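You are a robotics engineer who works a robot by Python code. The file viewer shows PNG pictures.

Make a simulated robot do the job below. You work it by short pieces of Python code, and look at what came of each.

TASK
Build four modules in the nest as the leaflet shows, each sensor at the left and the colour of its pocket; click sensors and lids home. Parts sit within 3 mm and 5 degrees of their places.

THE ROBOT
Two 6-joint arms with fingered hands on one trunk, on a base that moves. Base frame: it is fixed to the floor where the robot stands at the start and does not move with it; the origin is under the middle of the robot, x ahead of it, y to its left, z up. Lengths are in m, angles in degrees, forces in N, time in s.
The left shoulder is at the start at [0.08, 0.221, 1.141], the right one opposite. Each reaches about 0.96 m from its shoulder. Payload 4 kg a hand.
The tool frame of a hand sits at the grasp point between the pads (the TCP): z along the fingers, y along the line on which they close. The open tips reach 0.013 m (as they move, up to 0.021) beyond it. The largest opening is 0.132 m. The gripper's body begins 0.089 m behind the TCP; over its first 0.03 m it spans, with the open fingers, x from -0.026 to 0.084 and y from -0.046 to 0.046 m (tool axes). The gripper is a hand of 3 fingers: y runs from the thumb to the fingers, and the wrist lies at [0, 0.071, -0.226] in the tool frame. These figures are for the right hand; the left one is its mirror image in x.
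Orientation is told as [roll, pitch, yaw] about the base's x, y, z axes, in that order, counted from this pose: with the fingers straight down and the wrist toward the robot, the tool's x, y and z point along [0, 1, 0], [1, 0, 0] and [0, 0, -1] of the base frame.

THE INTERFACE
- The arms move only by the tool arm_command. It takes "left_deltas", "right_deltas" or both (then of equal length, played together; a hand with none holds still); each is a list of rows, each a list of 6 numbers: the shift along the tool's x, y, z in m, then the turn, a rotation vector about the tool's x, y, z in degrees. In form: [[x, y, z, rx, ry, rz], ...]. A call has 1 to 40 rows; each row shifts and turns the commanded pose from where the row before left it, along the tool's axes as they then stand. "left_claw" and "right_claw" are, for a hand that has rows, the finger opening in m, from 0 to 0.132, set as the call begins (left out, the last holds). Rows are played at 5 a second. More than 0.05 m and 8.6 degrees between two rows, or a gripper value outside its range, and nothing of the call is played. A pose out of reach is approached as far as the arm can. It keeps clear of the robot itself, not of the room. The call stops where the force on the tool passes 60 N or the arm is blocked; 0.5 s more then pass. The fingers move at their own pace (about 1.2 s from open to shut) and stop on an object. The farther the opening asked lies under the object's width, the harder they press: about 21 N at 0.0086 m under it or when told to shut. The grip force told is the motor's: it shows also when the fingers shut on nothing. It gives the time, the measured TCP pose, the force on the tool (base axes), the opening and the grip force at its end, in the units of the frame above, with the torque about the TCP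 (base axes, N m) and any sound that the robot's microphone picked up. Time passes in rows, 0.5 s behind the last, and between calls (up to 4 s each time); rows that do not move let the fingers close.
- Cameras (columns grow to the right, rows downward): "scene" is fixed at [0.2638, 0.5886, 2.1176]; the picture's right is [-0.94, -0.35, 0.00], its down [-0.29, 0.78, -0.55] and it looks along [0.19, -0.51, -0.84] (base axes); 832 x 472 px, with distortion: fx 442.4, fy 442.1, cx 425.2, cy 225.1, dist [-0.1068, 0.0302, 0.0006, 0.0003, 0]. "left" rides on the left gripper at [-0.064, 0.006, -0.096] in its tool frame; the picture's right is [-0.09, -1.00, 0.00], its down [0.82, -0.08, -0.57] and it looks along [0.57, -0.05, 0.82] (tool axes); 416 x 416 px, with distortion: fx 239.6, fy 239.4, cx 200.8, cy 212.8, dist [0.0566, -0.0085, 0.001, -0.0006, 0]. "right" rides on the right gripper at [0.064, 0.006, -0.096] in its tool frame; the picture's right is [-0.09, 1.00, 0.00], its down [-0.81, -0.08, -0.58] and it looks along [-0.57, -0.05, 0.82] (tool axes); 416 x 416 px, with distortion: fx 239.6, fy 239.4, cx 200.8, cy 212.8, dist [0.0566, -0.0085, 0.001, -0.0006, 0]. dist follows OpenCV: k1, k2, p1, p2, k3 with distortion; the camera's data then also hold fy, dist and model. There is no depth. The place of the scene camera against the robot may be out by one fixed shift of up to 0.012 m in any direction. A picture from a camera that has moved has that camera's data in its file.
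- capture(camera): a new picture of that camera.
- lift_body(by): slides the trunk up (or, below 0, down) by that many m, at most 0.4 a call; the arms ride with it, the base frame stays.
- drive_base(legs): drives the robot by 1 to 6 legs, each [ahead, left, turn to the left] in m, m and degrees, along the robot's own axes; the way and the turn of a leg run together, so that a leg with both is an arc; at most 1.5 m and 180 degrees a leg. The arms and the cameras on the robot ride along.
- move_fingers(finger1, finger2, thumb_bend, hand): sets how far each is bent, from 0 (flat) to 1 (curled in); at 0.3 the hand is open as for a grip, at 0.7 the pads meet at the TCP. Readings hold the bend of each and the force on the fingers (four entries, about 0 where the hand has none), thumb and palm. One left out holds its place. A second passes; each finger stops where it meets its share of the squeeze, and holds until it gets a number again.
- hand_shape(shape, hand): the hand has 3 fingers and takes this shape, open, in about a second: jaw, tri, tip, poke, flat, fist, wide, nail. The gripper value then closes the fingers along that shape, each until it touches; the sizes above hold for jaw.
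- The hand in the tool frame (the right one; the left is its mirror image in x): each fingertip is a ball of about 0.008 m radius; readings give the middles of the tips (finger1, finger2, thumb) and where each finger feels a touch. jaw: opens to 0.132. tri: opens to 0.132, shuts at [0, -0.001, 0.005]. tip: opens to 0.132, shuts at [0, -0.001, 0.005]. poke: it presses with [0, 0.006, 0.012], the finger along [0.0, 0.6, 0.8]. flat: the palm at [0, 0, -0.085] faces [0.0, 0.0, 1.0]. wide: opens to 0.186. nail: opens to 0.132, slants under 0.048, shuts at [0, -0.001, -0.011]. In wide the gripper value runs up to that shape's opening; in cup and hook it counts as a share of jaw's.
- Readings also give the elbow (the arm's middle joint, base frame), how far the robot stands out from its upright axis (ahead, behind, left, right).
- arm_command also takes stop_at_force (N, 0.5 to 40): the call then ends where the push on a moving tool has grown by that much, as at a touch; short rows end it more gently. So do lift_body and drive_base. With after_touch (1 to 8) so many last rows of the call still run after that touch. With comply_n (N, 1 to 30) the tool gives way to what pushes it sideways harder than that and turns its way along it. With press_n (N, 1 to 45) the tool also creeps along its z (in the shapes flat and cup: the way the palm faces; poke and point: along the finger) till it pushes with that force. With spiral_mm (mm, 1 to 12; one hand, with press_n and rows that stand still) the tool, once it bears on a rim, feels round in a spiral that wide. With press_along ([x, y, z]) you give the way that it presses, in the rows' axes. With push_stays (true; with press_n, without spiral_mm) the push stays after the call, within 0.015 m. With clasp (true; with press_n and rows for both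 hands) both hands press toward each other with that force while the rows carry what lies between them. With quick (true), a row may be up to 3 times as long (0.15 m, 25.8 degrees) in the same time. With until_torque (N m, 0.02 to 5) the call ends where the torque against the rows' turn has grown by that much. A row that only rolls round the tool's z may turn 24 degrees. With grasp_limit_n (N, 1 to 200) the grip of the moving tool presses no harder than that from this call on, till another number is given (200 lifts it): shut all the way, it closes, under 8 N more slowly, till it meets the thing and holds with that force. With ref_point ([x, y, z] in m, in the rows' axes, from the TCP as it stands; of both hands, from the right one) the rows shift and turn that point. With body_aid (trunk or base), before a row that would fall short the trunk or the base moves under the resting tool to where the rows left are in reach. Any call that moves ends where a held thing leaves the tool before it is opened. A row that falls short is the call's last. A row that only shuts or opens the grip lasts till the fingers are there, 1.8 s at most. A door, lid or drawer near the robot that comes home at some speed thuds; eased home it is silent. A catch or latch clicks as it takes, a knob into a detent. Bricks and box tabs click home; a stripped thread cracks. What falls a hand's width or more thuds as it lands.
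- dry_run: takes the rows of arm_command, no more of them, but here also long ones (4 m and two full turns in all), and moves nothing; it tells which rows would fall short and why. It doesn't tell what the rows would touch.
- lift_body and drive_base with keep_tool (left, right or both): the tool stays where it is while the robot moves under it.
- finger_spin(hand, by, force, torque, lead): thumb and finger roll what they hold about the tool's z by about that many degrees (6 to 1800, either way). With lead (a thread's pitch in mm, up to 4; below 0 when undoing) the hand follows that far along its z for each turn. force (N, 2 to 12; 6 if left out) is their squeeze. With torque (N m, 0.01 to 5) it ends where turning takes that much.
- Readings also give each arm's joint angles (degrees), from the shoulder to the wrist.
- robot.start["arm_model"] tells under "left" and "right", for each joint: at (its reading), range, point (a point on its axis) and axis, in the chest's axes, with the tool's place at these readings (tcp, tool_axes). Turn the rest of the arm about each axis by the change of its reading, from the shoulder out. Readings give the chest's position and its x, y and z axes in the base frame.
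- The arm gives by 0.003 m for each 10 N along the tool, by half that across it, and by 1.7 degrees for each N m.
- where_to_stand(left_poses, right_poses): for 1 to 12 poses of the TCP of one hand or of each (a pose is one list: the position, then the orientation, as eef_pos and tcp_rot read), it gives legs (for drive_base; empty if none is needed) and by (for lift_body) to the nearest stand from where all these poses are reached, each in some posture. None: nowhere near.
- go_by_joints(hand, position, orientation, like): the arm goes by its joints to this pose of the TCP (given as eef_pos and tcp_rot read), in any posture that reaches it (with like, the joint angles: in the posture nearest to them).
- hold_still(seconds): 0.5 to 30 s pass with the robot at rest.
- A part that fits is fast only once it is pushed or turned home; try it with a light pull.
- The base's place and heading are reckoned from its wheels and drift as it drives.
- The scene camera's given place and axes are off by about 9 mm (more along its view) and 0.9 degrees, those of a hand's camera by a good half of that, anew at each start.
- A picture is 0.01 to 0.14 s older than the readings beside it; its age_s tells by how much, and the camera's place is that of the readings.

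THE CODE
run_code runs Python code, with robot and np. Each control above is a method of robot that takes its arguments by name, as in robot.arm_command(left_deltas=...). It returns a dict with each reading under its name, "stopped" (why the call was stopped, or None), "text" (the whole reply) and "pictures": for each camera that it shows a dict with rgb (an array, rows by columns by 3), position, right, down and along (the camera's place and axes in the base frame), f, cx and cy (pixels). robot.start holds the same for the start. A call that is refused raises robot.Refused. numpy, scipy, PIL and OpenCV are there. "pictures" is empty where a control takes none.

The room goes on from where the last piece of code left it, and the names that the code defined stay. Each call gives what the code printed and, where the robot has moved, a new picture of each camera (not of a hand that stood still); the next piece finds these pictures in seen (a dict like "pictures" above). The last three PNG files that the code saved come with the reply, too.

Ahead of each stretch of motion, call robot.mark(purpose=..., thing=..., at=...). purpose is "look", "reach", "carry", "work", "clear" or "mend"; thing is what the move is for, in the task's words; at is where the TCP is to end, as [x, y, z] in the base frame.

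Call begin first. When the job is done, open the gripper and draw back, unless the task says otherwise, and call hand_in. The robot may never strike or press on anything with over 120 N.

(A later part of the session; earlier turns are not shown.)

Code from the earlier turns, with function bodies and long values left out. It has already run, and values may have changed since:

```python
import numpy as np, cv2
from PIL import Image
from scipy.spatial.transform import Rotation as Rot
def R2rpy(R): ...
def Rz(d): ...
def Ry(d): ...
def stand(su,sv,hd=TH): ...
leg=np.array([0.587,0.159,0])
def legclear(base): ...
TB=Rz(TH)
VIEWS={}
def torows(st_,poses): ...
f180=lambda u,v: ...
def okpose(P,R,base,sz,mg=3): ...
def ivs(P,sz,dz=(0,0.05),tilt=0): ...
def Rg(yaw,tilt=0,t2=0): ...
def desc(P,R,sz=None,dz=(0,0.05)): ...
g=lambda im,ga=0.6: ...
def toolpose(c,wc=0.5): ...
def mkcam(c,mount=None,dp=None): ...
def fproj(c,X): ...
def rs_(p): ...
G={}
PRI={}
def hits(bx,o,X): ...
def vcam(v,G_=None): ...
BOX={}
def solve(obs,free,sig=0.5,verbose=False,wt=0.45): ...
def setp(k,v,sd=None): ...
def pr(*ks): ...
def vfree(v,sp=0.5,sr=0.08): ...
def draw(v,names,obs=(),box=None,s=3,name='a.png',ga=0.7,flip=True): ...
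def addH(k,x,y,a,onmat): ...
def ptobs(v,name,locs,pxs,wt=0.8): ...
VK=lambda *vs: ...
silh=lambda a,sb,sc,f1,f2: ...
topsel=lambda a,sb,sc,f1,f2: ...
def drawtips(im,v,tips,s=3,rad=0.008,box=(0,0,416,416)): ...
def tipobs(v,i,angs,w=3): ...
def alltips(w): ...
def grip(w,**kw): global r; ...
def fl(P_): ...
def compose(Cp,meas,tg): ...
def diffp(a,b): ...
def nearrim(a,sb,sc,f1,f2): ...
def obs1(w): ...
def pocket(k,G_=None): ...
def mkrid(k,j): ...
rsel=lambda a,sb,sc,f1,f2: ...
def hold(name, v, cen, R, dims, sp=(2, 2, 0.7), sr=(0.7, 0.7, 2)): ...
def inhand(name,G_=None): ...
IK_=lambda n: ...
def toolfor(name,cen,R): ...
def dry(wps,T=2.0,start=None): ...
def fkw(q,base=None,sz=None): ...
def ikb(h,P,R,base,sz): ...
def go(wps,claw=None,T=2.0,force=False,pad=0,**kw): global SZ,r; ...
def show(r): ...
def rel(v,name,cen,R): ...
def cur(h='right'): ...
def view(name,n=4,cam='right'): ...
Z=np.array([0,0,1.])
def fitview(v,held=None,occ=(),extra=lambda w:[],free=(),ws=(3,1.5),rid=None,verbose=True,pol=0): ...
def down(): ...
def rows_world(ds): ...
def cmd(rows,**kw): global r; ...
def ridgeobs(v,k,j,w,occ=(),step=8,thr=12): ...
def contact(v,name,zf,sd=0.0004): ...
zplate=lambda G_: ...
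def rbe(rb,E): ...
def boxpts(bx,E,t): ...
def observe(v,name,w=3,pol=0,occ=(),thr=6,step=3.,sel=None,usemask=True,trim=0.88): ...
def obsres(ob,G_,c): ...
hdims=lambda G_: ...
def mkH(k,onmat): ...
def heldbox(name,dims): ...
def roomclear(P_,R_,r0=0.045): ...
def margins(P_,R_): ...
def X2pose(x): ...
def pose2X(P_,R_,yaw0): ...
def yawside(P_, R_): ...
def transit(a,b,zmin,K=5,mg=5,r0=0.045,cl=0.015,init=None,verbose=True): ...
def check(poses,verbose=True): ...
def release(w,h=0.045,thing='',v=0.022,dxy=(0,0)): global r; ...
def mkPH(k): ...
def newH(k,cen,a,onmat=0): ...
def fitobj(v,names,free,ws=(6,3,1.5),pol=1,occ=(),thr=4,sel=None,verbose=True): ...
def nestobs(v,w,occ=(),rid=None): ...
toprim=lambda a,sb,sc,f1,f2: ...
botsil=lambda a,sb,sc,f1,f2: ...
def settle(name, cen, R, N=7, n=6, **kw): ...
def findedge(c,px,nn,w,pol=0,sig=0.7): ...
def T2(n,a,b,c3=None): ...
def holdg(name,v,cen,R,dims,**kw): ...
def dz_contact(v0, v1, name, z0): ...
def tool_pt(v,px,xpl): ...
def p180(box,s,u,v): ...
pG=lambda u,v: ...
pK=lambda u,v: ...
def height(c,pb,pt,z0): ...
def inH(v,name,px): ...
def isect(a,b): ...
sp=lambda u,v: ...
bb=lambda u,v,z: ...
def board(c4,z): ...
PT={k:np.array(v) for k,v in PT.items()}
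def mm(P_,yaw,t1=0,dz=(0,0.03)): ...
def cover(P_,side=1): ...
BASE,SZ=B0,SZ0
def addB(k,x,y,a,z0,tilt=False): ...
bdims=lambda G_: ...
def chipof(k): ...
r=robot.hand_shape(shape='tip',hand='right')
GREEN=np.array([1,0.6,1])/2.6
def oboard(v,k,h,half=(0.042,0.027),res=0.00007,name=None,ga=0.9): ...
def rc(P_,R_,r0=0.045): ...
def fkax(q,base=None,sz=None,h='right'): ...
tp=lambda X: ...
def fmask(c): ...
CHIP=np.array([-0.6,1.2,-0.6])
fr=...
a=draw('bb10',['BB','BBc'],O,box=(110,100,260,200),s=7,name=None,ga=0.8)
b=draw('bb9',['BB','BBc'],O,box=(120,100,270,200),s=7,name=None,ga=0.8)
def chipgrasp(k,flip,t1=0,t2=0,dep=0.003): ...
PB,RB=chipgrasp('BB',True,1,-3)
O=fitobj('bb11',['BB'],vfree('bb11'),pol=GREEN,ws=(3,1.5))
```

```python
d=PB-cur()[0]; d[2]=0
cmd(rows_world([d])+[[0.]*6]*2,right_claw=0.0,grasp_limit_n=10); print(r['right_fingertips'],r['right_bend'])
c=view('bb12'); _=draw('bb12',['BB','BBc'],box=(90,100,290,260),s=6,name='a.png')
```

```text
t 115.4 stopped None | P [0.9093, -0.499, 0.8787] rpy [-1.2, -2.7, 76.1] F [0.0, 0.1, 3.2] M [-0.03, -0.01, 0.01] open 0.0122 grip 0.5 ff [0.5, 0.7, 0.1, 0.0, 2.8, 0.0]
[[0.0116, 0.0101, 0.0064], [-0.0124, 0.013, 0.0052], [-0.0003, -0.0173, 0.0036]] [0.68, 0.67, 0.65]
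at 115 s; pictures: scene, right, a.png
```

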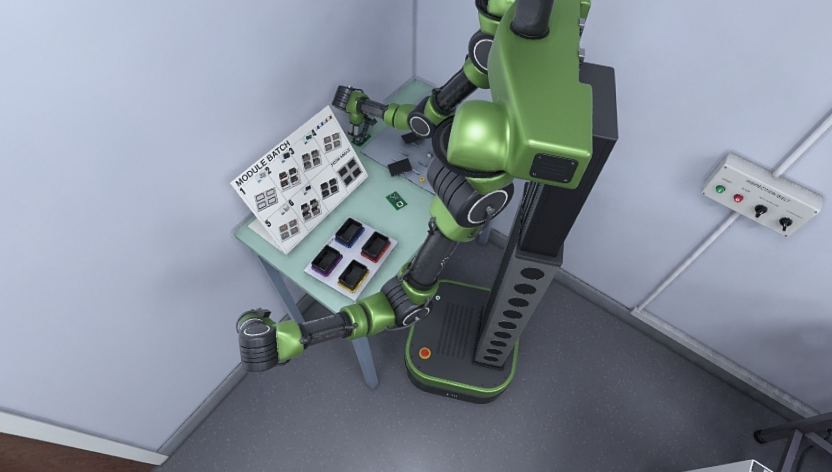

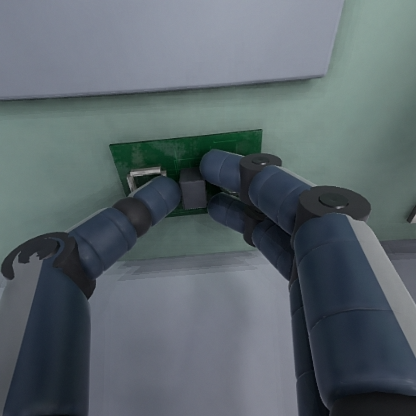

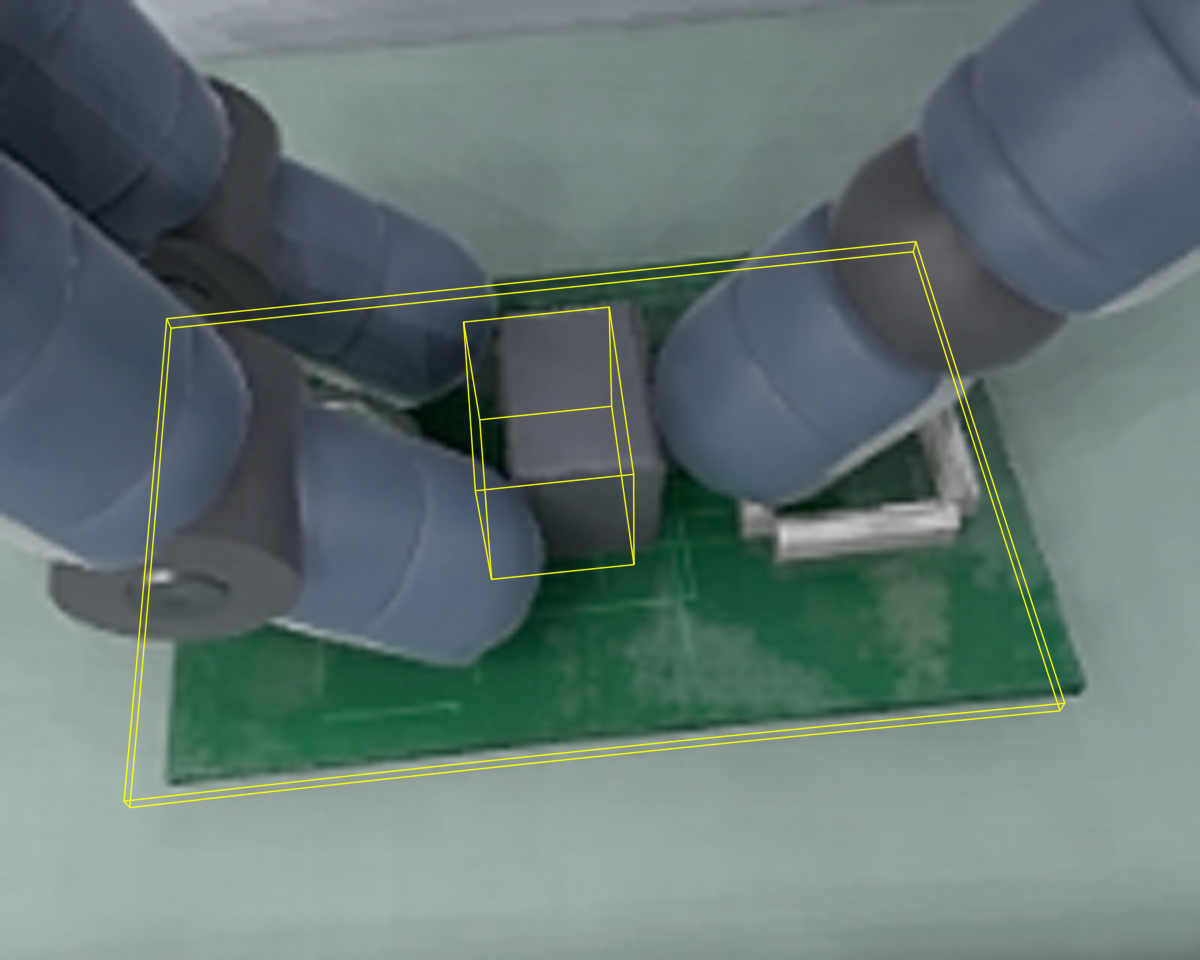

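```python
print(r['text'][-700:])
grip(0.0,grasp_limit_n=10); print(r['right_bend'])
c=view('bb13'); _=draw('bb13',[],box=(90,100,290,260),s=6,name='a.png')
```

```text
0.67, 0.65]
right_finger forces: [0.5, 0.7, 0.1, 0.0, 2.8, 0.0]
right_fingertips: [[0.0116, 0.0101, 0.0064], [-0.0124, 0.013, 0.0052], [-0.0003, -0.0173, 0.0036]]
right_touch: [[0.0076, 0.0042, 0.0057], [-0.0074, 0.0142, 0.0128], [0.0011, -0.0169, 0.0128]]
right_joint angles: [18.8, 24.2, 0.0, 58.6, -37.5, -85.0, -82.6]
right_elbow: [0.588, -0.3763, 1.1886]
right joints allow a turn about the tool's z of: [80.0, -80.0]
trunk travel left (down, up): [-0.768, 0.072]
robot x, y, heading: [0.2926, -0.1304, 7.7]
stands out: [0.63, 0.29, 0.591, 0.509]
chest position: [0.2972, -0.1308, 1.516]
chest axes: [[0.9909, 0.1344, -0.0022], [-0.1344, 0.9909, -0.0004], [0.0021, 0.0007, 1.0]]
stops so far: 1
t 116.0 stopped None | P [0.9094, -0.4993, 0.8786] rpy [-1.2, -2.5, 76.2] F [0.0, -0.3, 3.2] M [-0.1, 0.0, -0.02] open 0.0114 grip 9.9 ff [4.4, 4.0, 0.0, 0.0, 11.0, 0.1]
tips [[0.0119, 0.0086, 0.0055], [-0.0117, 0.011, 0.0039], [0.0001, -0.0155, 0.0031]]
[0.69, 0.69, 0.65]
at 116 s; pictures: scene, a.png
```

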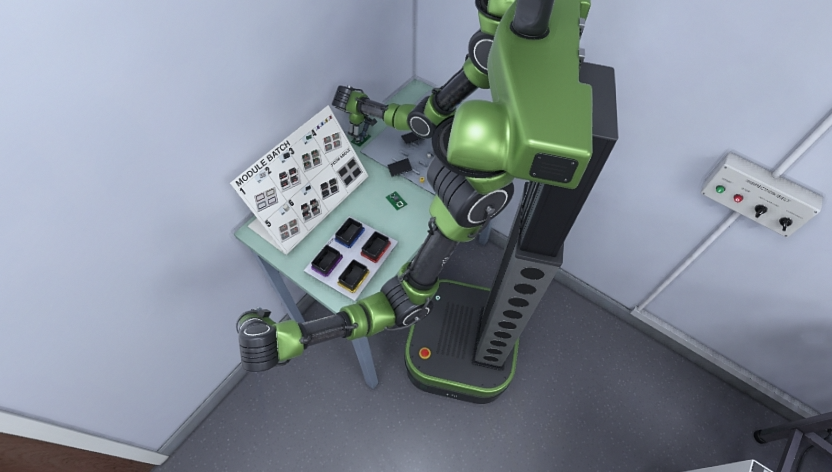

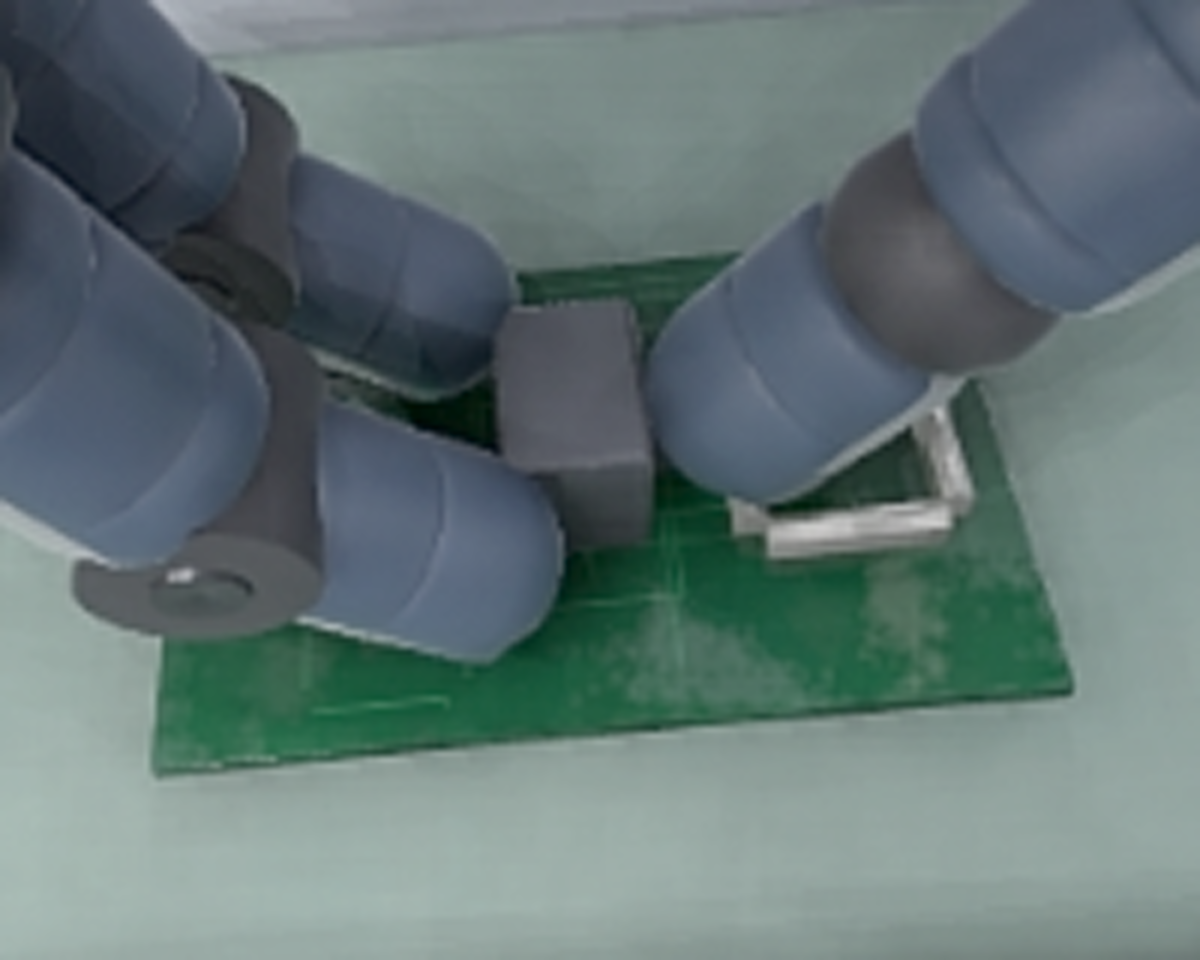

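```python
print(PT)
B0,S0=BASE,SZ
def evalstand(su,sv,hd,sz):
    global BASE,SZ
    BASE=stand(su,sv,hd); SZ=sz; o={}
    for k,y in [('Pb',80.1),('Py',80.1),('Pr',80.1),('Pp',80.1),('Pp',-99.9)]:
        p=pocket(k).copy(); p[2]=0.905; o['%s%d'%(k,y)]=mm(p,y,0,(0,0.045))
    for k,y,z in [('BD',64.8,.889),('BC',124,.889),('BC',-56,.889),('BA',147.8,.881),('BA',-32.2,.881)]:
        o['%s%d'%(k,y)]=mm(np.array([G[k+'x'],G[k+'y'],z]),y)
    lc=legclear(BASE); BASE,SZ=B0,S0
    return o,lc
res=[]
for su in (0.28,0.30,0.32,0.34,0.36,0.38):
  for sv in (-0.28,-0.24,-0.2,-0.16,-0.12):
    for hd in (-5,7.7,20):
      for sz in (1.516,1.55,1.585):
        o,lc=evalstand(su,sv,hd,sz); m=min(o['Pb80'],o['Py80'],o['Pr80'],o['Pp-99'],o['BD64'],o['BA147'])
        res.append((m,su,sv,hd,sz,lc,o))
res.sort(key=lambda x:-x[0])
print(list(res[0][6].keys()))
for x in res[:22]: print(np.round(x[:6],3),np.round(list(x[6].values())).astype(int))
print('now',np.round((np.array([B0[0],B0[1],0])+Rz(B0[2])@np.array([0.0796,-0.221,0]))@TB,3),legclear(B0))
```

```text
{'BA': array([ 0.6595, -0.269 ,  0.88  ]), 'BB': array([ 0.908 , -0.4995,  0.88  ]), 'BC': array([ 0.519, -0.354,  0.888]), 'BD': array([ 0.391, -0.734,  0.888]), 'Sy': array([ 0.6045, -0.382 ,  0.884 ]), 'Sp': array([ 0.581, -0.42 ,  0.884]), 'Sr': array([ 0.5755, -0.495 ,  0.884 ]), 'Sb': array([ 0.428, -0.523,  0.878]), 'W1': array([ 0.623, -0.503,  0.885]), 'W2': array([ 0.5186, -0.7534,  0.885 ]), 'W3': array([ 0.469 , -0.5614,  0.885 ]), 'W4': array([ 0.425, -0.616,  0.885]), 'L1': array([ 0.704, -0.405,  0.885]), 'L2': array([ 0.718, -0.574,  0.885]), 'L3': array([ 0.6675, -0.674 ,  0.885 ]), 'L4': array([ 0.57 , -0.68 ,  0.885]), 'Pp': array([0.76674965, 0.05004118, 0.90664176]), 'Pb': array([ 0.74544329, -0.07234279,  0.90664176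]), 'Py': array([0.66406872, 0.06791735, 0.90664176]), 'Pr': array([ 0.64276236, -0.05446663,  0.90664176])}
['Pb80', 'Py80', 'Pr80', 'Pp80', 'Pp-99', 'BD64', 'BC124', 'BC-56', 'BA147', 'BA-32']
[ 3.338  0.3   -0.12  -5.     1.585  0.109] [  9   5   3 -25  13  19   3  -8  28  -2]
[ 3.338  0.3   -0.12  20.     1.585  0.242] [  9   5   3 -25  13  16   3  -8  18  -2]
[ 3.338  0.3   -0.12   7.7    1.585  0.185] [  9   5   3 -25  13  19   3  -8  19  -2]
[ 1.759  0.28  -0.12  -5.     1.585  0.129] [  2   4   5 -32   6  14   6  -7  27   0]
[ 1.759  0.28  -0.12   7.7    1.585  0.204] [  2   4   5 -32   6  14   6  -7  22   0]
[ 1.759  0.28  -0.12  20.     1.585  0.259] [  2   4   5 -32   6  14   6  -7  21   0]
[ 1.757  0.32  -0.12  -5.     1.585  0.09 ] [ 11   3   2 -19  20  24   0  -8  28  -3]
[ 1.757  0.32  -0.12   7.7    1.585  0.167] [ 11   3   2 -19  20  24   0  -8  17  -3]
[ 1.757  0.32  -0.12  20.     1.585  0.226] [ 11   3   2 -19  20  14   0  -8  15  -3]
[ 0.234  0.34  -0.12  -5.     1.585  0.071] [  9   1   0 -13  27  29  -3  -8  29  -5]
[ 0.234  0.34  -0.12   7.7    1.585  0.149] [  9   1   0 -13  27  25  -3  -8  14  -5]
[ 0.234  0.34  -0.12  20.     1.585  0.21 ] [  9   1   0 -13  27  12  -3  -8  12  -5]
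[-0.044  0.28  -0.12  -5.     1.55   0.129] [ 10   1   0 -20  19  28   5 -13  24  -7]
[-0.044  0.28  -0.12   7.7    1.55   0.204] [ 10   1   0 -20  19  28   5 -13  21  -7]
[-0.044  0.28  -0.12  20.     1.55   0.259] [ 10   1   0 -20  19  18   5 -13  20  -7]
[-0.304  0.34  -0.16  -5.     1.585  0.088] [ 10   4   0 -28  16  36   1  -7  33  -3]
[-0.304  0.34  -0.16   7.7    1.585  0.165] [ 10   4   0 -28  16  27  -4  -7  21  -3]
[-0.304  0.34  -0.16  20.     1.585  0.233] [ 10   4   0 -28  16  15  -4  -7  14  -3]
[-0.436  0.28  -0.16  20.     1.55   0.282] [  3   2   0 -35   7  21   4 -11  22  -5]
[-0.436  0.28  -0.16  -5.     1.55   0.142] [  3   2   0 -35   7  42   9 -11  31  -5]
[-0.436  0.28  -0.16   7.7    1.55   0.22 ] [  3   2   0 -35   7  33   4 -11  27  -5]
[-0.722  0.32  -0.16  -5.     1.585  0.106] [  5  -1   1 -34   9  37   4  -6  33  -2]
now [ 0.478 -0.217  0.   ] 0.08860088933442123
at 116 s; pictures: none, as the robot has not moved
```

```python
res=[]
for su in (0.28,0.31,0.34,0.37):
  for sv in (-0.14,-0.1,-0.06,-0.02):
    for hd in (-10,0,7.7):
      for sz in (1.48,1.516,1.55,1.585):
        o,lc=evalstand(su,sv,hd,sz); m=min(o['Pb80'],o['Py80'],o['Pr80'],o['Pp-99'],o['BD64'],o['BA147'])
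        res.append((m,su,sv,hd,sz,lc,o))
res.sort(key=lambda x:-x[0])
print(list(res[0][6].keys()))
for x in res[:25]: print(np.round(x[:6],3),np.round(list(x[6].values())).astype(int))
BASE=stand(0.3,-0.12,7.7); SZ=1.585
for k in ['Pb','Py','Pr']:
    p=pocket(k).copy(); p[2]=0.905; print(k,[np.round(x).astype(int) for x in margins(p,Rg(80.1))],[np.round(x).astype(int) for x in margins(p+Z*.045,Rg(80.1))])
p=np.array([0.519,-0.354,0.889]); print([np.round(x).astype(int) for x in margins(p,Rg(124))])
BASE,SZ=B0,S0; print(leg)
```

```text
['Pb80', 'Py80', 'Pr80', 'Pp80', 'Pp-99', 'BD64', 'BC124', 'BC-56', 'BA147', 'BA-32']
[  5.39    0.28   -0.1   -10.      1.585   0.093] [  7   6   5 -25  11   7   6  -8  23  -1]
[ 5.39   0.28  -0.1    0.     1.585  0.154] [  7   6   5 -25  11   7   6  -8  23  -1]
[ 5.39   0.28  -0.1    7.7    1.585  0.196] [  7   6   5 -25  11   7   6  -8  21  -1]
[  2.439   0.31   -0.1   -10.      1.585   0.064] [ 12   2   3 -15  22  14   2  -9  24  -3]
[ 2.439  0.31  -0.1    0.     1.585  0.126] [ 12   2   3 -15  22  14   2  -9  21  -3]
[ 2.439  0.31  -0.1    7.7    1.585  0.168] [ 12   2   3 -15  22  14   2  -9  16  -3]
[  2.245   0.31   -0.14  -10.      1.585   0.077] [  7   5   2 -29  11  29   5  -7  31  -2]
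[ 2.245  0.31  -0.14   0.     1.585  0.137] [  7   5   2 -29  11  29   1  -7  31  -2]
[ 2.245  0.31  -0.14   7.7    1.585  0.184] [  7   5   2 -29  11  29   1  -7  21  -2]
[ -0.144   0.34   -0.14  -10.      1.585   0.051] [  9   2   0 -20  22  34   0  -8  32  -4]
[-0.144  0.34  -0.14   0.     1.585  0.109] [  9   2   0 -20  22  34  -4  -8  32  -4]
[-0.144  0.34  -0.14   7.7    1.585  0.157] [  9   2   0 -20  22  26  -4  -8  18  -4]
[-0.305  0.34  -0.1    0.     1.585  0.097] [ 9  0  1 -6 33 21 -3 -9 17 -5]
[ -0.305   0.34   -0.1   -10.      1.585   0.035] [ 9  0  1 -6 33 21 -3 -9 25 -5]
[-0.305  0.34  -0.1    7.7    1.585  0.141] [ 9  0  1 -6 33 21 -3 -9 12 -5]
[ -0.344   0.28   -0.14  -10.      1.55    0.105] [  9   2   0 -27  13  35   9 -12  28  -6]
[-0.344  0.28  -0.14   0.     1.55   0.165] [  9   2   0 -27  13  35   4 -12  28  -6]
[-0.344  0.28  -0.14   7.7    1.55   0.212] [  9   2   0 -27  13  32   4 -12  24  -6]
[ -0.412   0.28   -0.1   -10.      1.55    0.093] [ 10   0   0 -13  24  21   5 -13  21  -7]
[-0.412  0.28  -0.1    0.     1.55   0.154] [ 10   0   0 -13  24  21   5 -13  21  -7]
[-0.412  0.28  -0.1    7.7    1.55   0.196] [ 10   0   0 -13  24  21   5 -13  20  -7]
[ -0.786   0.31   -0.06  -10.      1.585   0.058] [12  1  5 -2 31 -1  4 -9 15 -4]
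[-0.786  0.31  -0.06   0.     1.585  0.115] [12  1  5 -2 31 -1  4 -9 15 -4]
[-0.786  0.31  -0.06   7.7    1.585  0.152] [12  1  5 -2 31 -1  4 -9 15 -4]
[ -1.241   0.34   -0.06  -10.      1.585   0.028] [ 10  -1   3   8  43   6  -1 -10  15  -6]
Pb [array([ 94,  98, 110,  23,  77, 119,   9]), array([-13,  32,   0,  37, -33, -92, -53])] [array([ 94,  94,  94,  14,  86, 112,  26]), array([ -13,   28,    0,   53,  -34, -101,  -60])]
Py [array([ 76,  98, 110,  15,  85, 133,  10]), array([ -31,   32,    0,   37,  -26, -100,  -39])] [array([ 76,  93,  94,   5,  95, 128,  26]), array([ -31,   27,    0,   53,  -27, -110,  -44])]
Pr [array([ 87,  79,  80,  10,  90, 119,  47]), array([ -20,   13,    0,   67,  -32, -105,  -53])] [array([ 87,  77,  70,   3,  97, 114,  66]), array([ -20,   11,    0,   77,  -33, -112,  -58])]
[array([ 76,   4,  49,  68,  32,  38, 114]), array([  31,  -19,    0,   98,  -28,  -47, -134])]
[0.587 0.159 0.   ]
at 116 s; pictures: none, as the robot has not moved
```

```python
O=fitobj('bb13',['BB'],['BBx','BBy','BBa'],pol=GREEN,ws=(8,4,1.5))
b=BOX['BB'](G,None); hold('hB','bb13',b[0],b[1],bdims,sp=(1.5,1.5,1.0),sr=(2,2,3)); chipof('hB'); print(inhand('hB')[0],np.degrees(Rot.from_matrix(inhand('hB')[1]).as_euler('xyz')))
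B2=stand(0.295,-0.11,7.7); dB=np.array([B2[0]-BASE[0],B2[1]-BASE[1],0]); print(B2,Rz(-BASE[2])@dB,legclear(B2))
P0,R0c=cur(); print([round(roomclear(P0+Z*0.068+dB*s,R0c),3) for s in np.linspace(0,1,11)])
robot.mark(purpose='carry',thing='board to the blue pocket',at=fl(pocket('Pb')+Z*0.031))
r=robot.lift_body(by=0.068); show(r); SZ=r['chest position'][2]; print(r['right_fingertips'],r['right_touch'],SZ)
c=view('bb14'); O=fitobj('bb14',['hB'],IK_('hB'),pol=GREEN,ws=(5,3,1.5)); _=draw('bb14',['hB','hBc'],O,box=(90,100,290,260),s=6,name='a.png')
```

```text
bb13 BB:74/0.11
BBx=0.9094(0.0001)  BBy=-0.5012(0.0001)  BBa=-104.2743(0.2702)
[-0.00072716 -0.00272426  0.01726997] [178.84142336   2.45409807 -89.62228916]
(np.float64(0.14541027124193245), np.float64(0.022175334612491937), 7.7) [-0.12551866  0.17093438  0.        ] 0.1859406173522828
[np.float64(0.014), np.float64(0.019), np.float64(0.019), np.float64(0.026), np.float64(0.016), np.float64(0.007), np.float64(0.01), np.float64(0.01), np.float64(0.01), np.float64(0.016), np.float64(0.027)]
t 117.5 stopped None | P [0.9102, -0.4981, 0.9464] rpy [-1.1, -2.7, 76.2] F [0.5, -0.2, 0.2] M [-0.01, 0.04, -0.04] open 0.0113 grip 6.8 ff [2.8, 2.7, 0.0, 0.0, 5.3, 0.0]
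[[0.0121, 0.0069, 0.0053], [-0.0116, 0.0108, 0.0043], [-0.0001, -0.0149, 0.0039]] [[0.0061, 0.0053, 0.0052], [-0.0103, 0.004, 0.0041], [-0.0015, -0.0104, 0.0044]] 1.583
bb14 hB:72/0.17
hB_t0=-0.6779(0.2729)  hB_t1=0.8423(0.2269)  hB_t2=-0.5993(0.4630)  hB_r0=-0.9370(0.6710)  hB_r1=2.9700(1.5401)  hB_r2=-3.3717(0.5934)
at 118 s; pictures: scene, right, left, a.png
```

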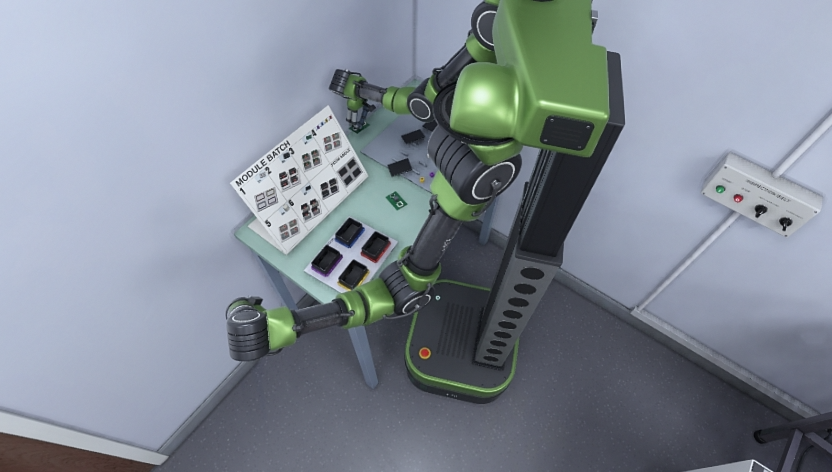

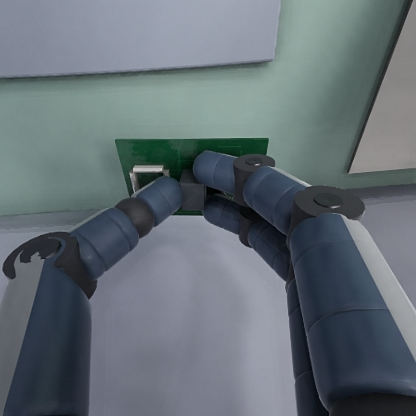

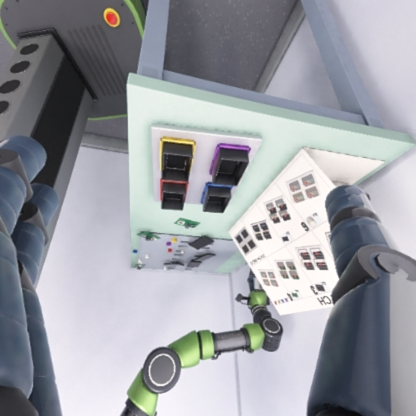

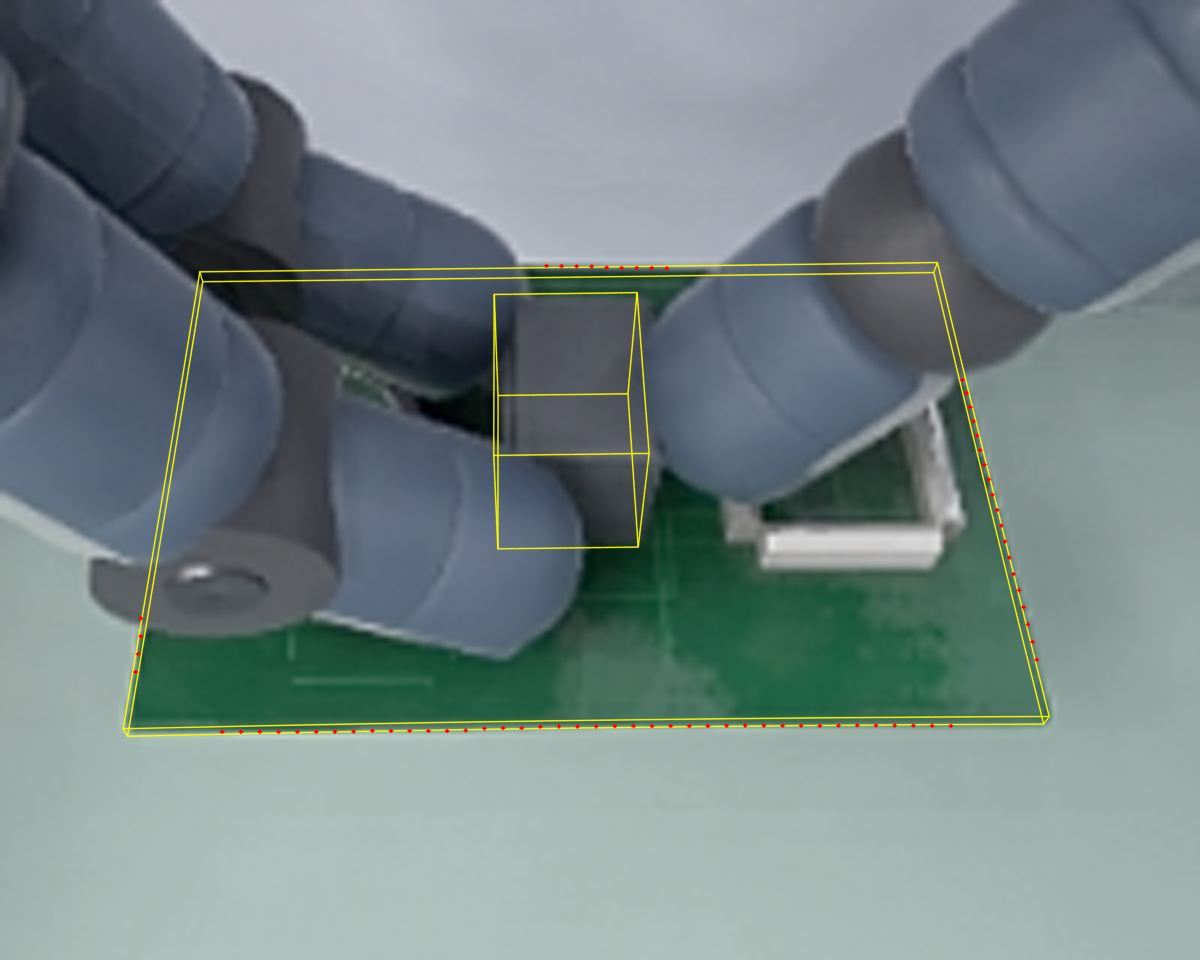

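```python
allsil=lambda a,sb,sc,f1,f2:f1!=f2
def fitheld(v,name='hB',ws=(3,2,1.5),extra=(),verbose=True):
    for w in ws:
        O=[observe(v,name,w,GREEN,sel=silh,trim=.9,thr=4,step=2),observe(v,name+'c',w,0,sel=lambda a,sb,sc,f1,f2:f1 or f2,trim=.8,thr=2,step=1.5)]
        solve(O,IK_(name)+list(extra),verbose=verbose and w==ws[-1])
    if verbose: pr(*IK_(name))
    return O
for i in range(3): PRI['hB_r%d'%i]=(0,6); PRI['hB_t%d'%i]=(0,2)
G['hB_r1']=7; G['hB_t0']=-1.2
O=fitheld('bb14'); _=draw('bb14',['hB','hBc'],O,box=(110,130,280,230),s=8,name='a.png',ga=0.6)
_=draw('bb14',[],[],box=(110,130,280,230),s=8,name='b.png',ga=0.6)
print(inhand('hB')[0],np.degrees(Rot.from_matrix(BOX['hB'](G,vcam('bb14'))[1]).as_euler('xyz')))
```

```text
bb14 hB:84/0.14 hBc:40/0.18
hB_t0=-0.3588(0.0944)  hB_t1=0.7919(0.1737)  hB_t2=-0.5212(0.3298)  hB_r0=-0.7406(0.5440)  hB_r1=4.7472(0.5300)  hB_r2=-2.8470(0.3082)
[-0.00151054 -0.00239397  0.01782199] [  -0.93426654    4.92720816 -107.13858074]
at 118 s; pictures: a.png, b.png
```

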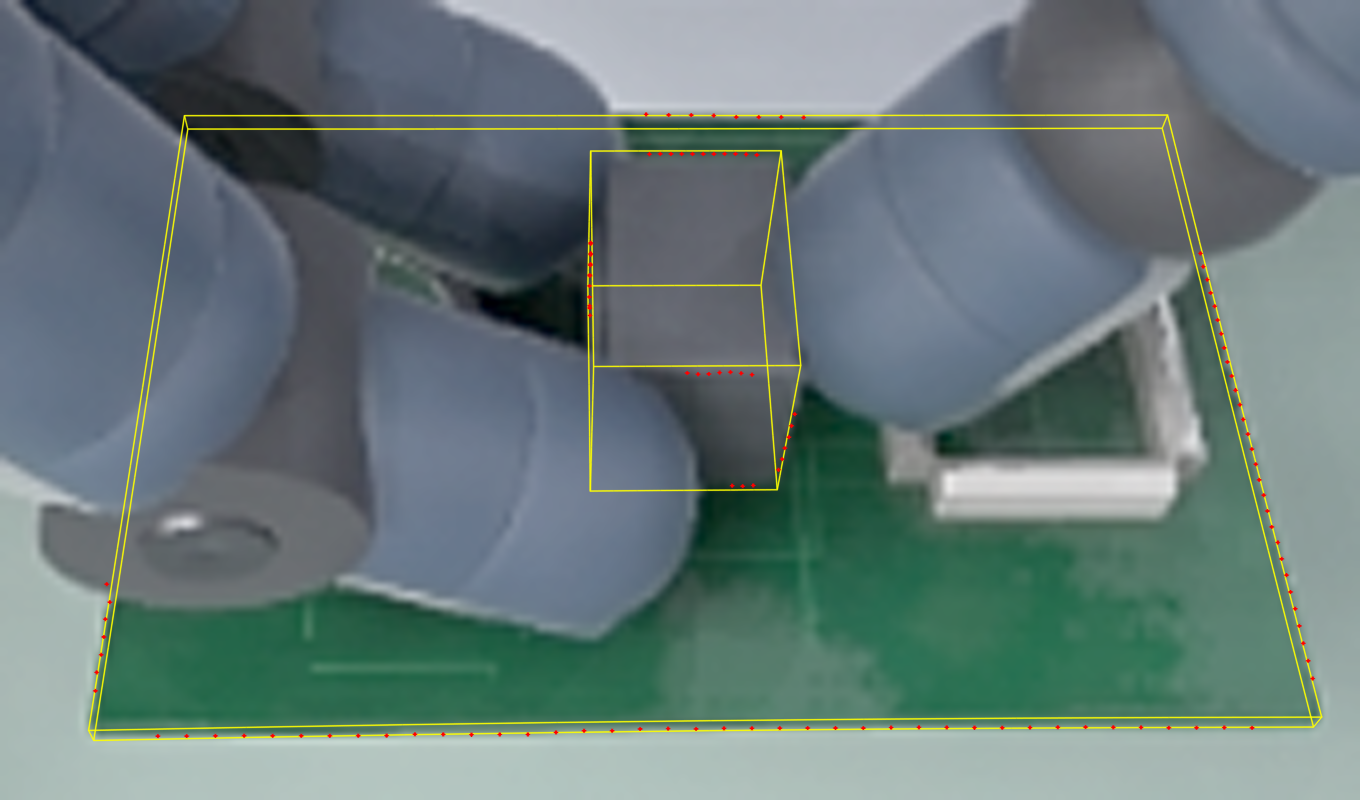

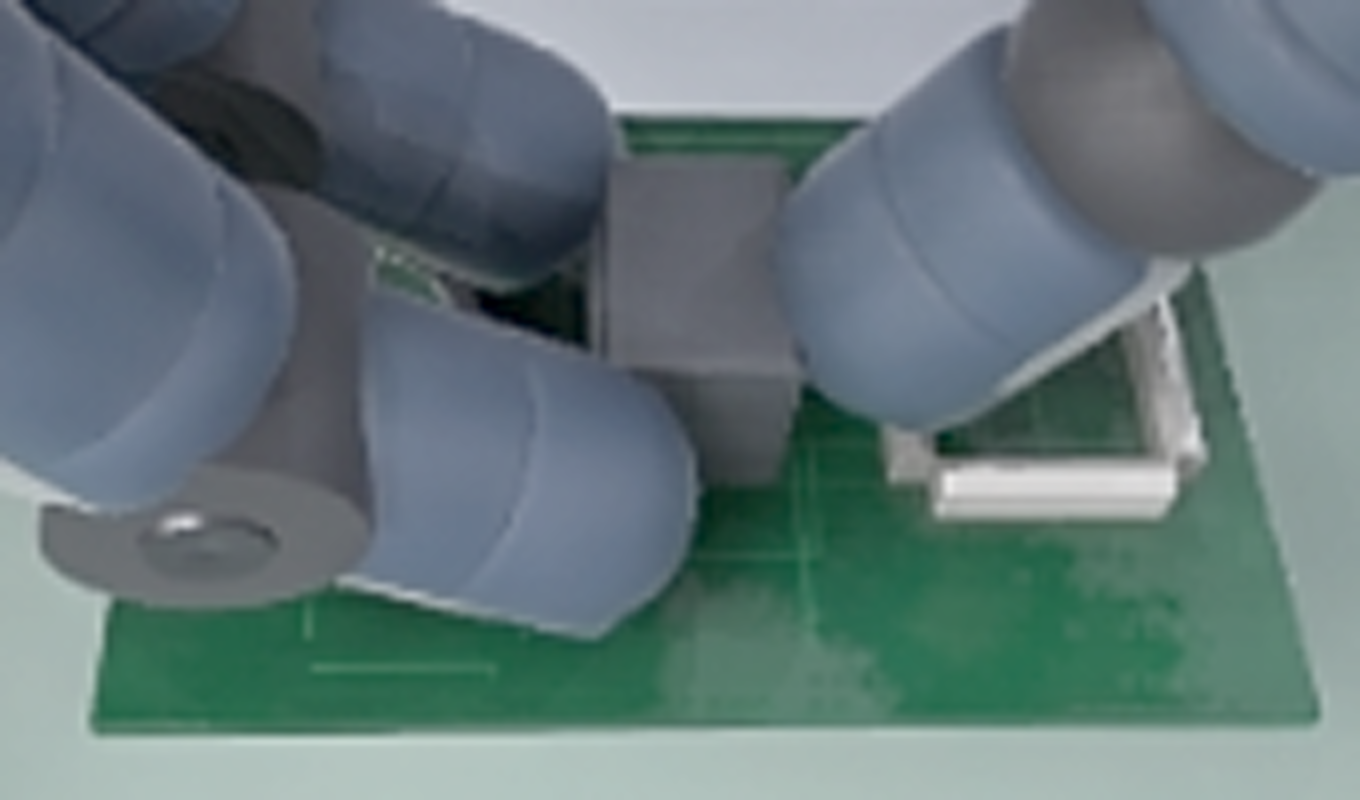

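```python
B2=stand(0.295,-0.105,7.7); dB=np.array([B2[0]-BASE[0],B2[1]-BASE[1],0])
d1=TB@np.array([-0.085,0.005,0]); d2=dB-d1
P0,R0c=cur(); print([round(float(roomclear(P0+d1*s,R0c)),3) for s in np.linspace(0,1,5)],[round(float(roomclear(P0+d1+d2*s,R0c)),3) for s in np.linspace(0,1,7)])
legs=[[float(x) for x in (Rz(-BASE[2])@d)[:2]]+[0.] for d in (d1,d2)]; print(legs)
r=robot.drive_base(legs=legs); show(r); BASE=tuple(r['robot x, y, heading']); SZ=r['chest position'][2]; print(BASE,SZ,r['right_fingertips'],r['right_touch'])
c=view('bb15'); _=draw('bb15',['hB','hBc'],box=(110,130,280,230),s=8,name='a.png',ga=0.6)
```

```text
[0.013, 0.026, 0.034, 0.046, 0.053] [0.053, 0.038, 0.029, 0.026, 0.018, 0.017, 0.024]
[[-0.07595636097810933, 0.038478971230571556, 0.0], [-0.047568553293417255, 0.1370407113407915, 0.0]]
t 120.4 stopped None | P [0.7573, -0.342, 0.9459] rpy [-1.2, -2.7, 75.9] F [-0.3, -1.1, -0.1] M [0.04, -0.06, -0.02] open 0.0114 grip 6.8 ff [2.5, 3.0, 0.0, 0.0, 5.3, 0.0]
(0.1413, 0.0296, 7.5) 1.5833 [[0.0127, 0.0086, 0.0049], [-0.0116, 0.0108, 0.0043], [-0.0001, -0.0149, 0.0039]] [[0.0068, 0.005, 0.0052], [-0.0101, 0.004, 0.0041], [-0.0007, -0.0098, 0.0055]]
at 120 s; pictures: scene, right, left, a.png
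```

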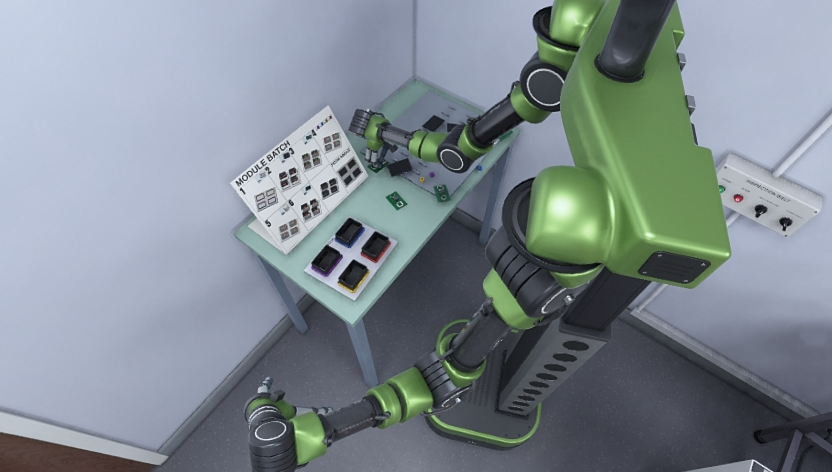

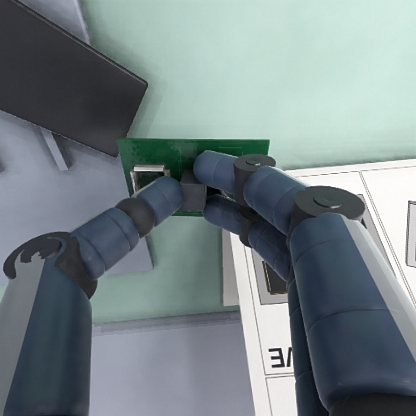

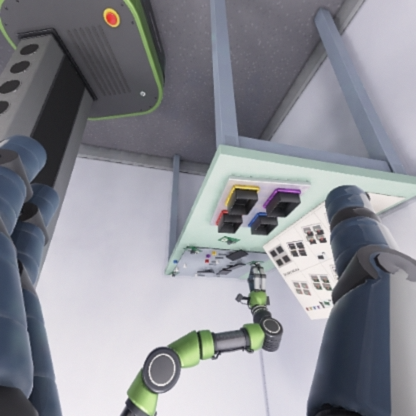

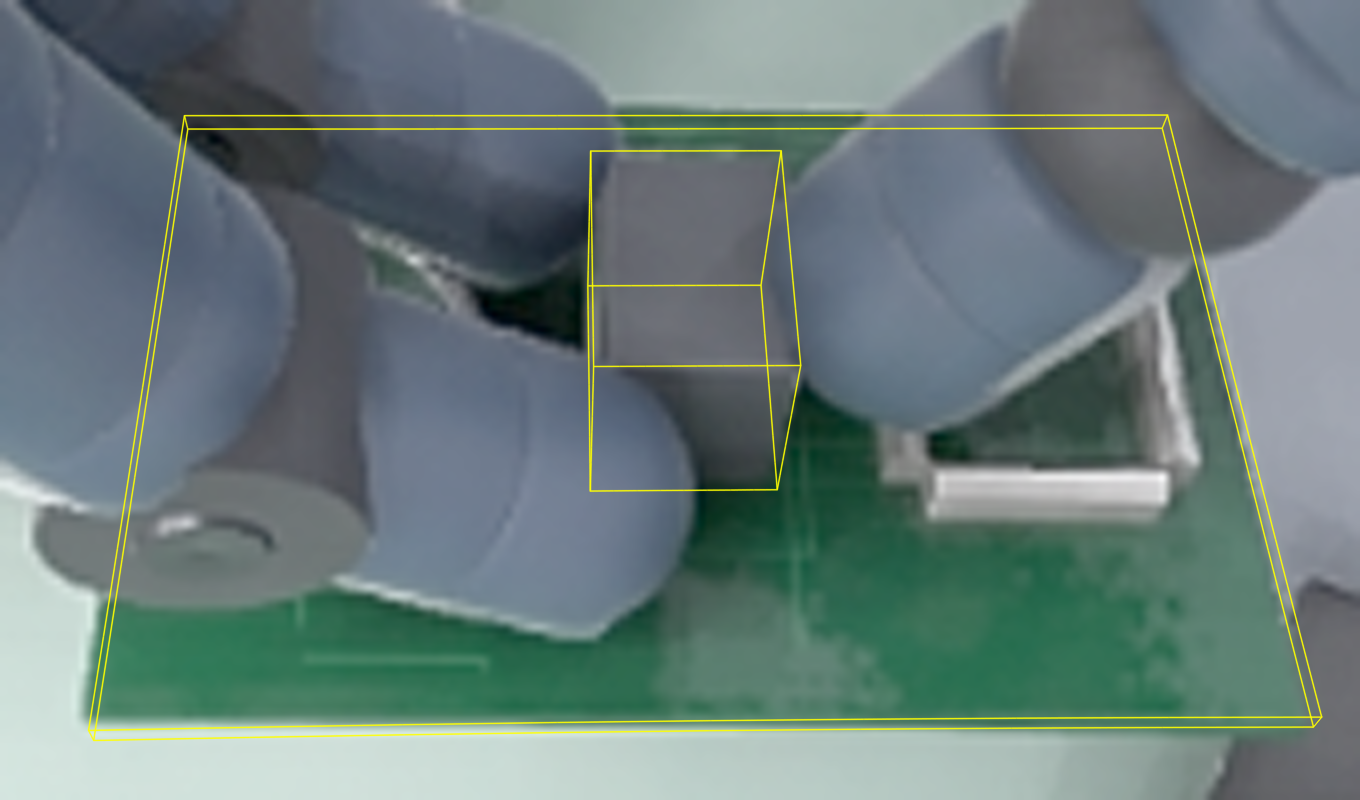

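```python
G['hB_r1']=8; G['hB_t0']=-1.2; G['hB_r2']=-4
for w in (3,2):
    O=[observe('bb15','hB',w,GREEN,sel=silh,trim=.9,thr=4,step=2)]; PRI['hB_r1']=(8.5,1.0); solve(O,IK_('hB'),verbose=w==2)
pr(*IK_('hB'))
def btarget(k,h=0.0):
    b=BOX['H'+k](G,None); ang=np.degrees(np.arctan2(b[1][1,0],b[1][0,0])); 
    if np.cos(np.radians(ang+99.9))<0: ang+=180
    return np.array([b[0][0],b[0][1],b[0][2]-b[2][2]+0.0115+0.0008+h]),Rz(ang)
cen,Rb=btarget('Pb'); print(cen,np.degrees(np.arctan2(Rb[1,0],Rb[0,0])))
for res in (0,3,5,8):
    Pt,Rt=toolfor('hB',cen,Rb@Ry(res)); print(res,np.round(Pt,4),np.round(R2rpy(Rt),1),np.round(margins(Pt,Rt)[0]).astype(int),np.round(margins(Pt+Z*0.036,Rt)[0]).astype(int))
```

```text
bb15 hB:81/0.12
hB_t0=-0.2625(0.1786)  hB_t1=0.6482(0.2361)  hB_t2=0.5054(0.4638)  hB_r0=0.0025(0.6897)  hB_r1=8.1718(0.8578)  hB_r2=-2.8885(0.4010)
[ 0.74583868 -0.07225428  0.88694176] -100.06143989432996
0 [ 0.7447 -0.068   0.9034] [-0.9  5.7 83.3] [ 92 102 118  25  75 120   4] [ 92  96 101  16  84 113  18]
3 [ 0.7445 -0.0688  0.9036] [-1.1  2.7 83.3] [ 94  98 111  24  76 117   9] [ 94  94  97  17  83 111  22]
5 [ 0.7444 -0.0694  0.9037] [-1.2  0.7 83.3] [ 94  96 107  24  76 116  12] [ 94  93  95  17  83 110  25]
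8 [ 0.7443 -0.0703  0.9038] [-1.4 -2.3 83.3] [ 96  94 103  25  75 114  16] [ 96  91  91  18  82 109  30]
at 120 s; pictures: none, as the robot has not moved
```

```python
Pt,Rt=toolfor('hB',cen,Rb@Ry(1.5))
robot.mark(purpose='carry',thing='board to the blue housing',at=fl(Pt))
go([(Pt+Z*0.036,Rt,0.04)],T=2,pad=1); print(r['right_fingertips'],r['right_touch'])
c=view('bb16'); _=draw('bb16',['hB','hBc','HPb','HPr','HPp','nest'],name='a.png',ga=0.6)
```

```text
rows 9 margins [89 47 87 17 70 91 20] max step 4.8 room 0.057 q_end [-14  29   0  48 -39 -98 -60]
t 123.4 stopped None | P [0.7433, -0.0664, 0.9402] rpy [-0.9, 4.2, 83.4] F [0.6, 0.2, -0.3] M [0.0, 0.02, -0.01] open 0.0106 grip 7.2 ff [0.8, 3.5, 0.0, 0.0, 4.3, 0.1]
   err mm/deg [-1.3  2.   0.7] [0.03 0.09 0.13]
[[0.0121, 0.005, 0.0054], [-0.0116, 0.0108, 0.0043], [0.0002, -0.0128, 0.0032]] [[0.0043, 0.0037, 0.0057], [-0.0097, 0.0042, 0.0035], [-0.0007, -0.0081, 0.0037]]
at 123 s; pictures: scene, right, a.png
```

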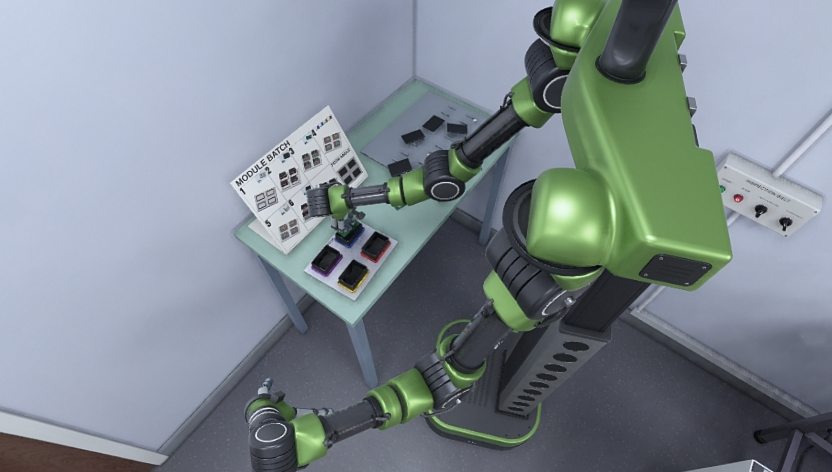

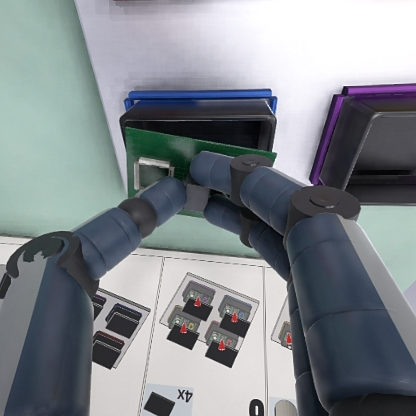

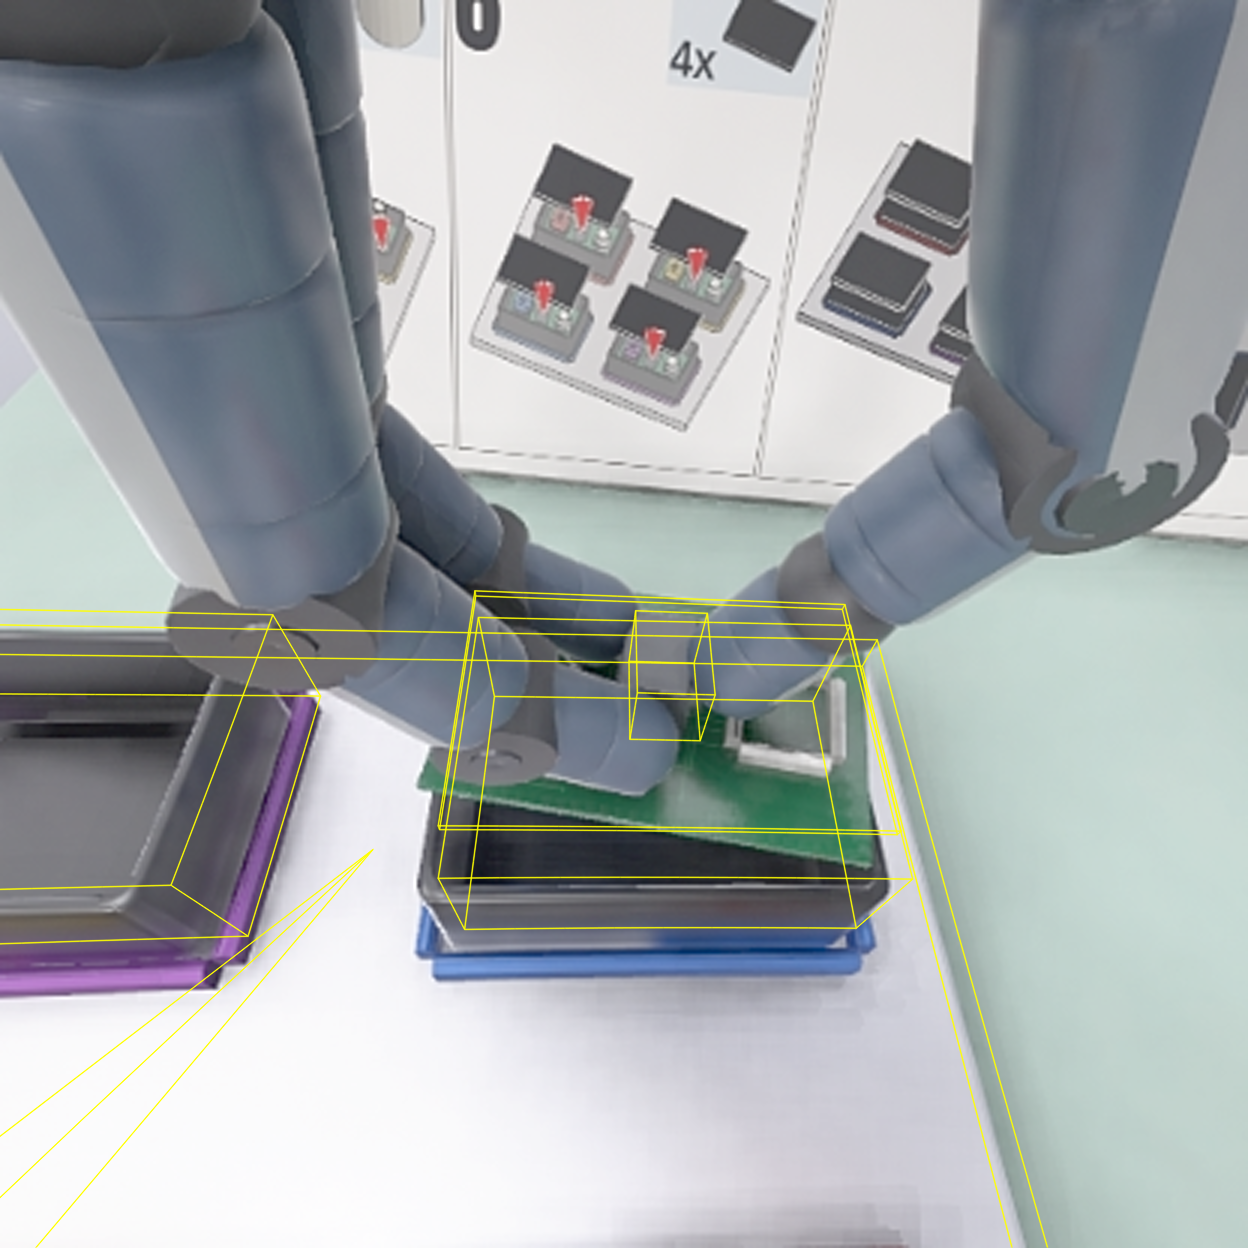

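```python
_=draw('bb16',[],box=(110,110,290,230),s=7,name='a.png',ga=0.7)
```

```text
at 123 s; pictures: a.png
```

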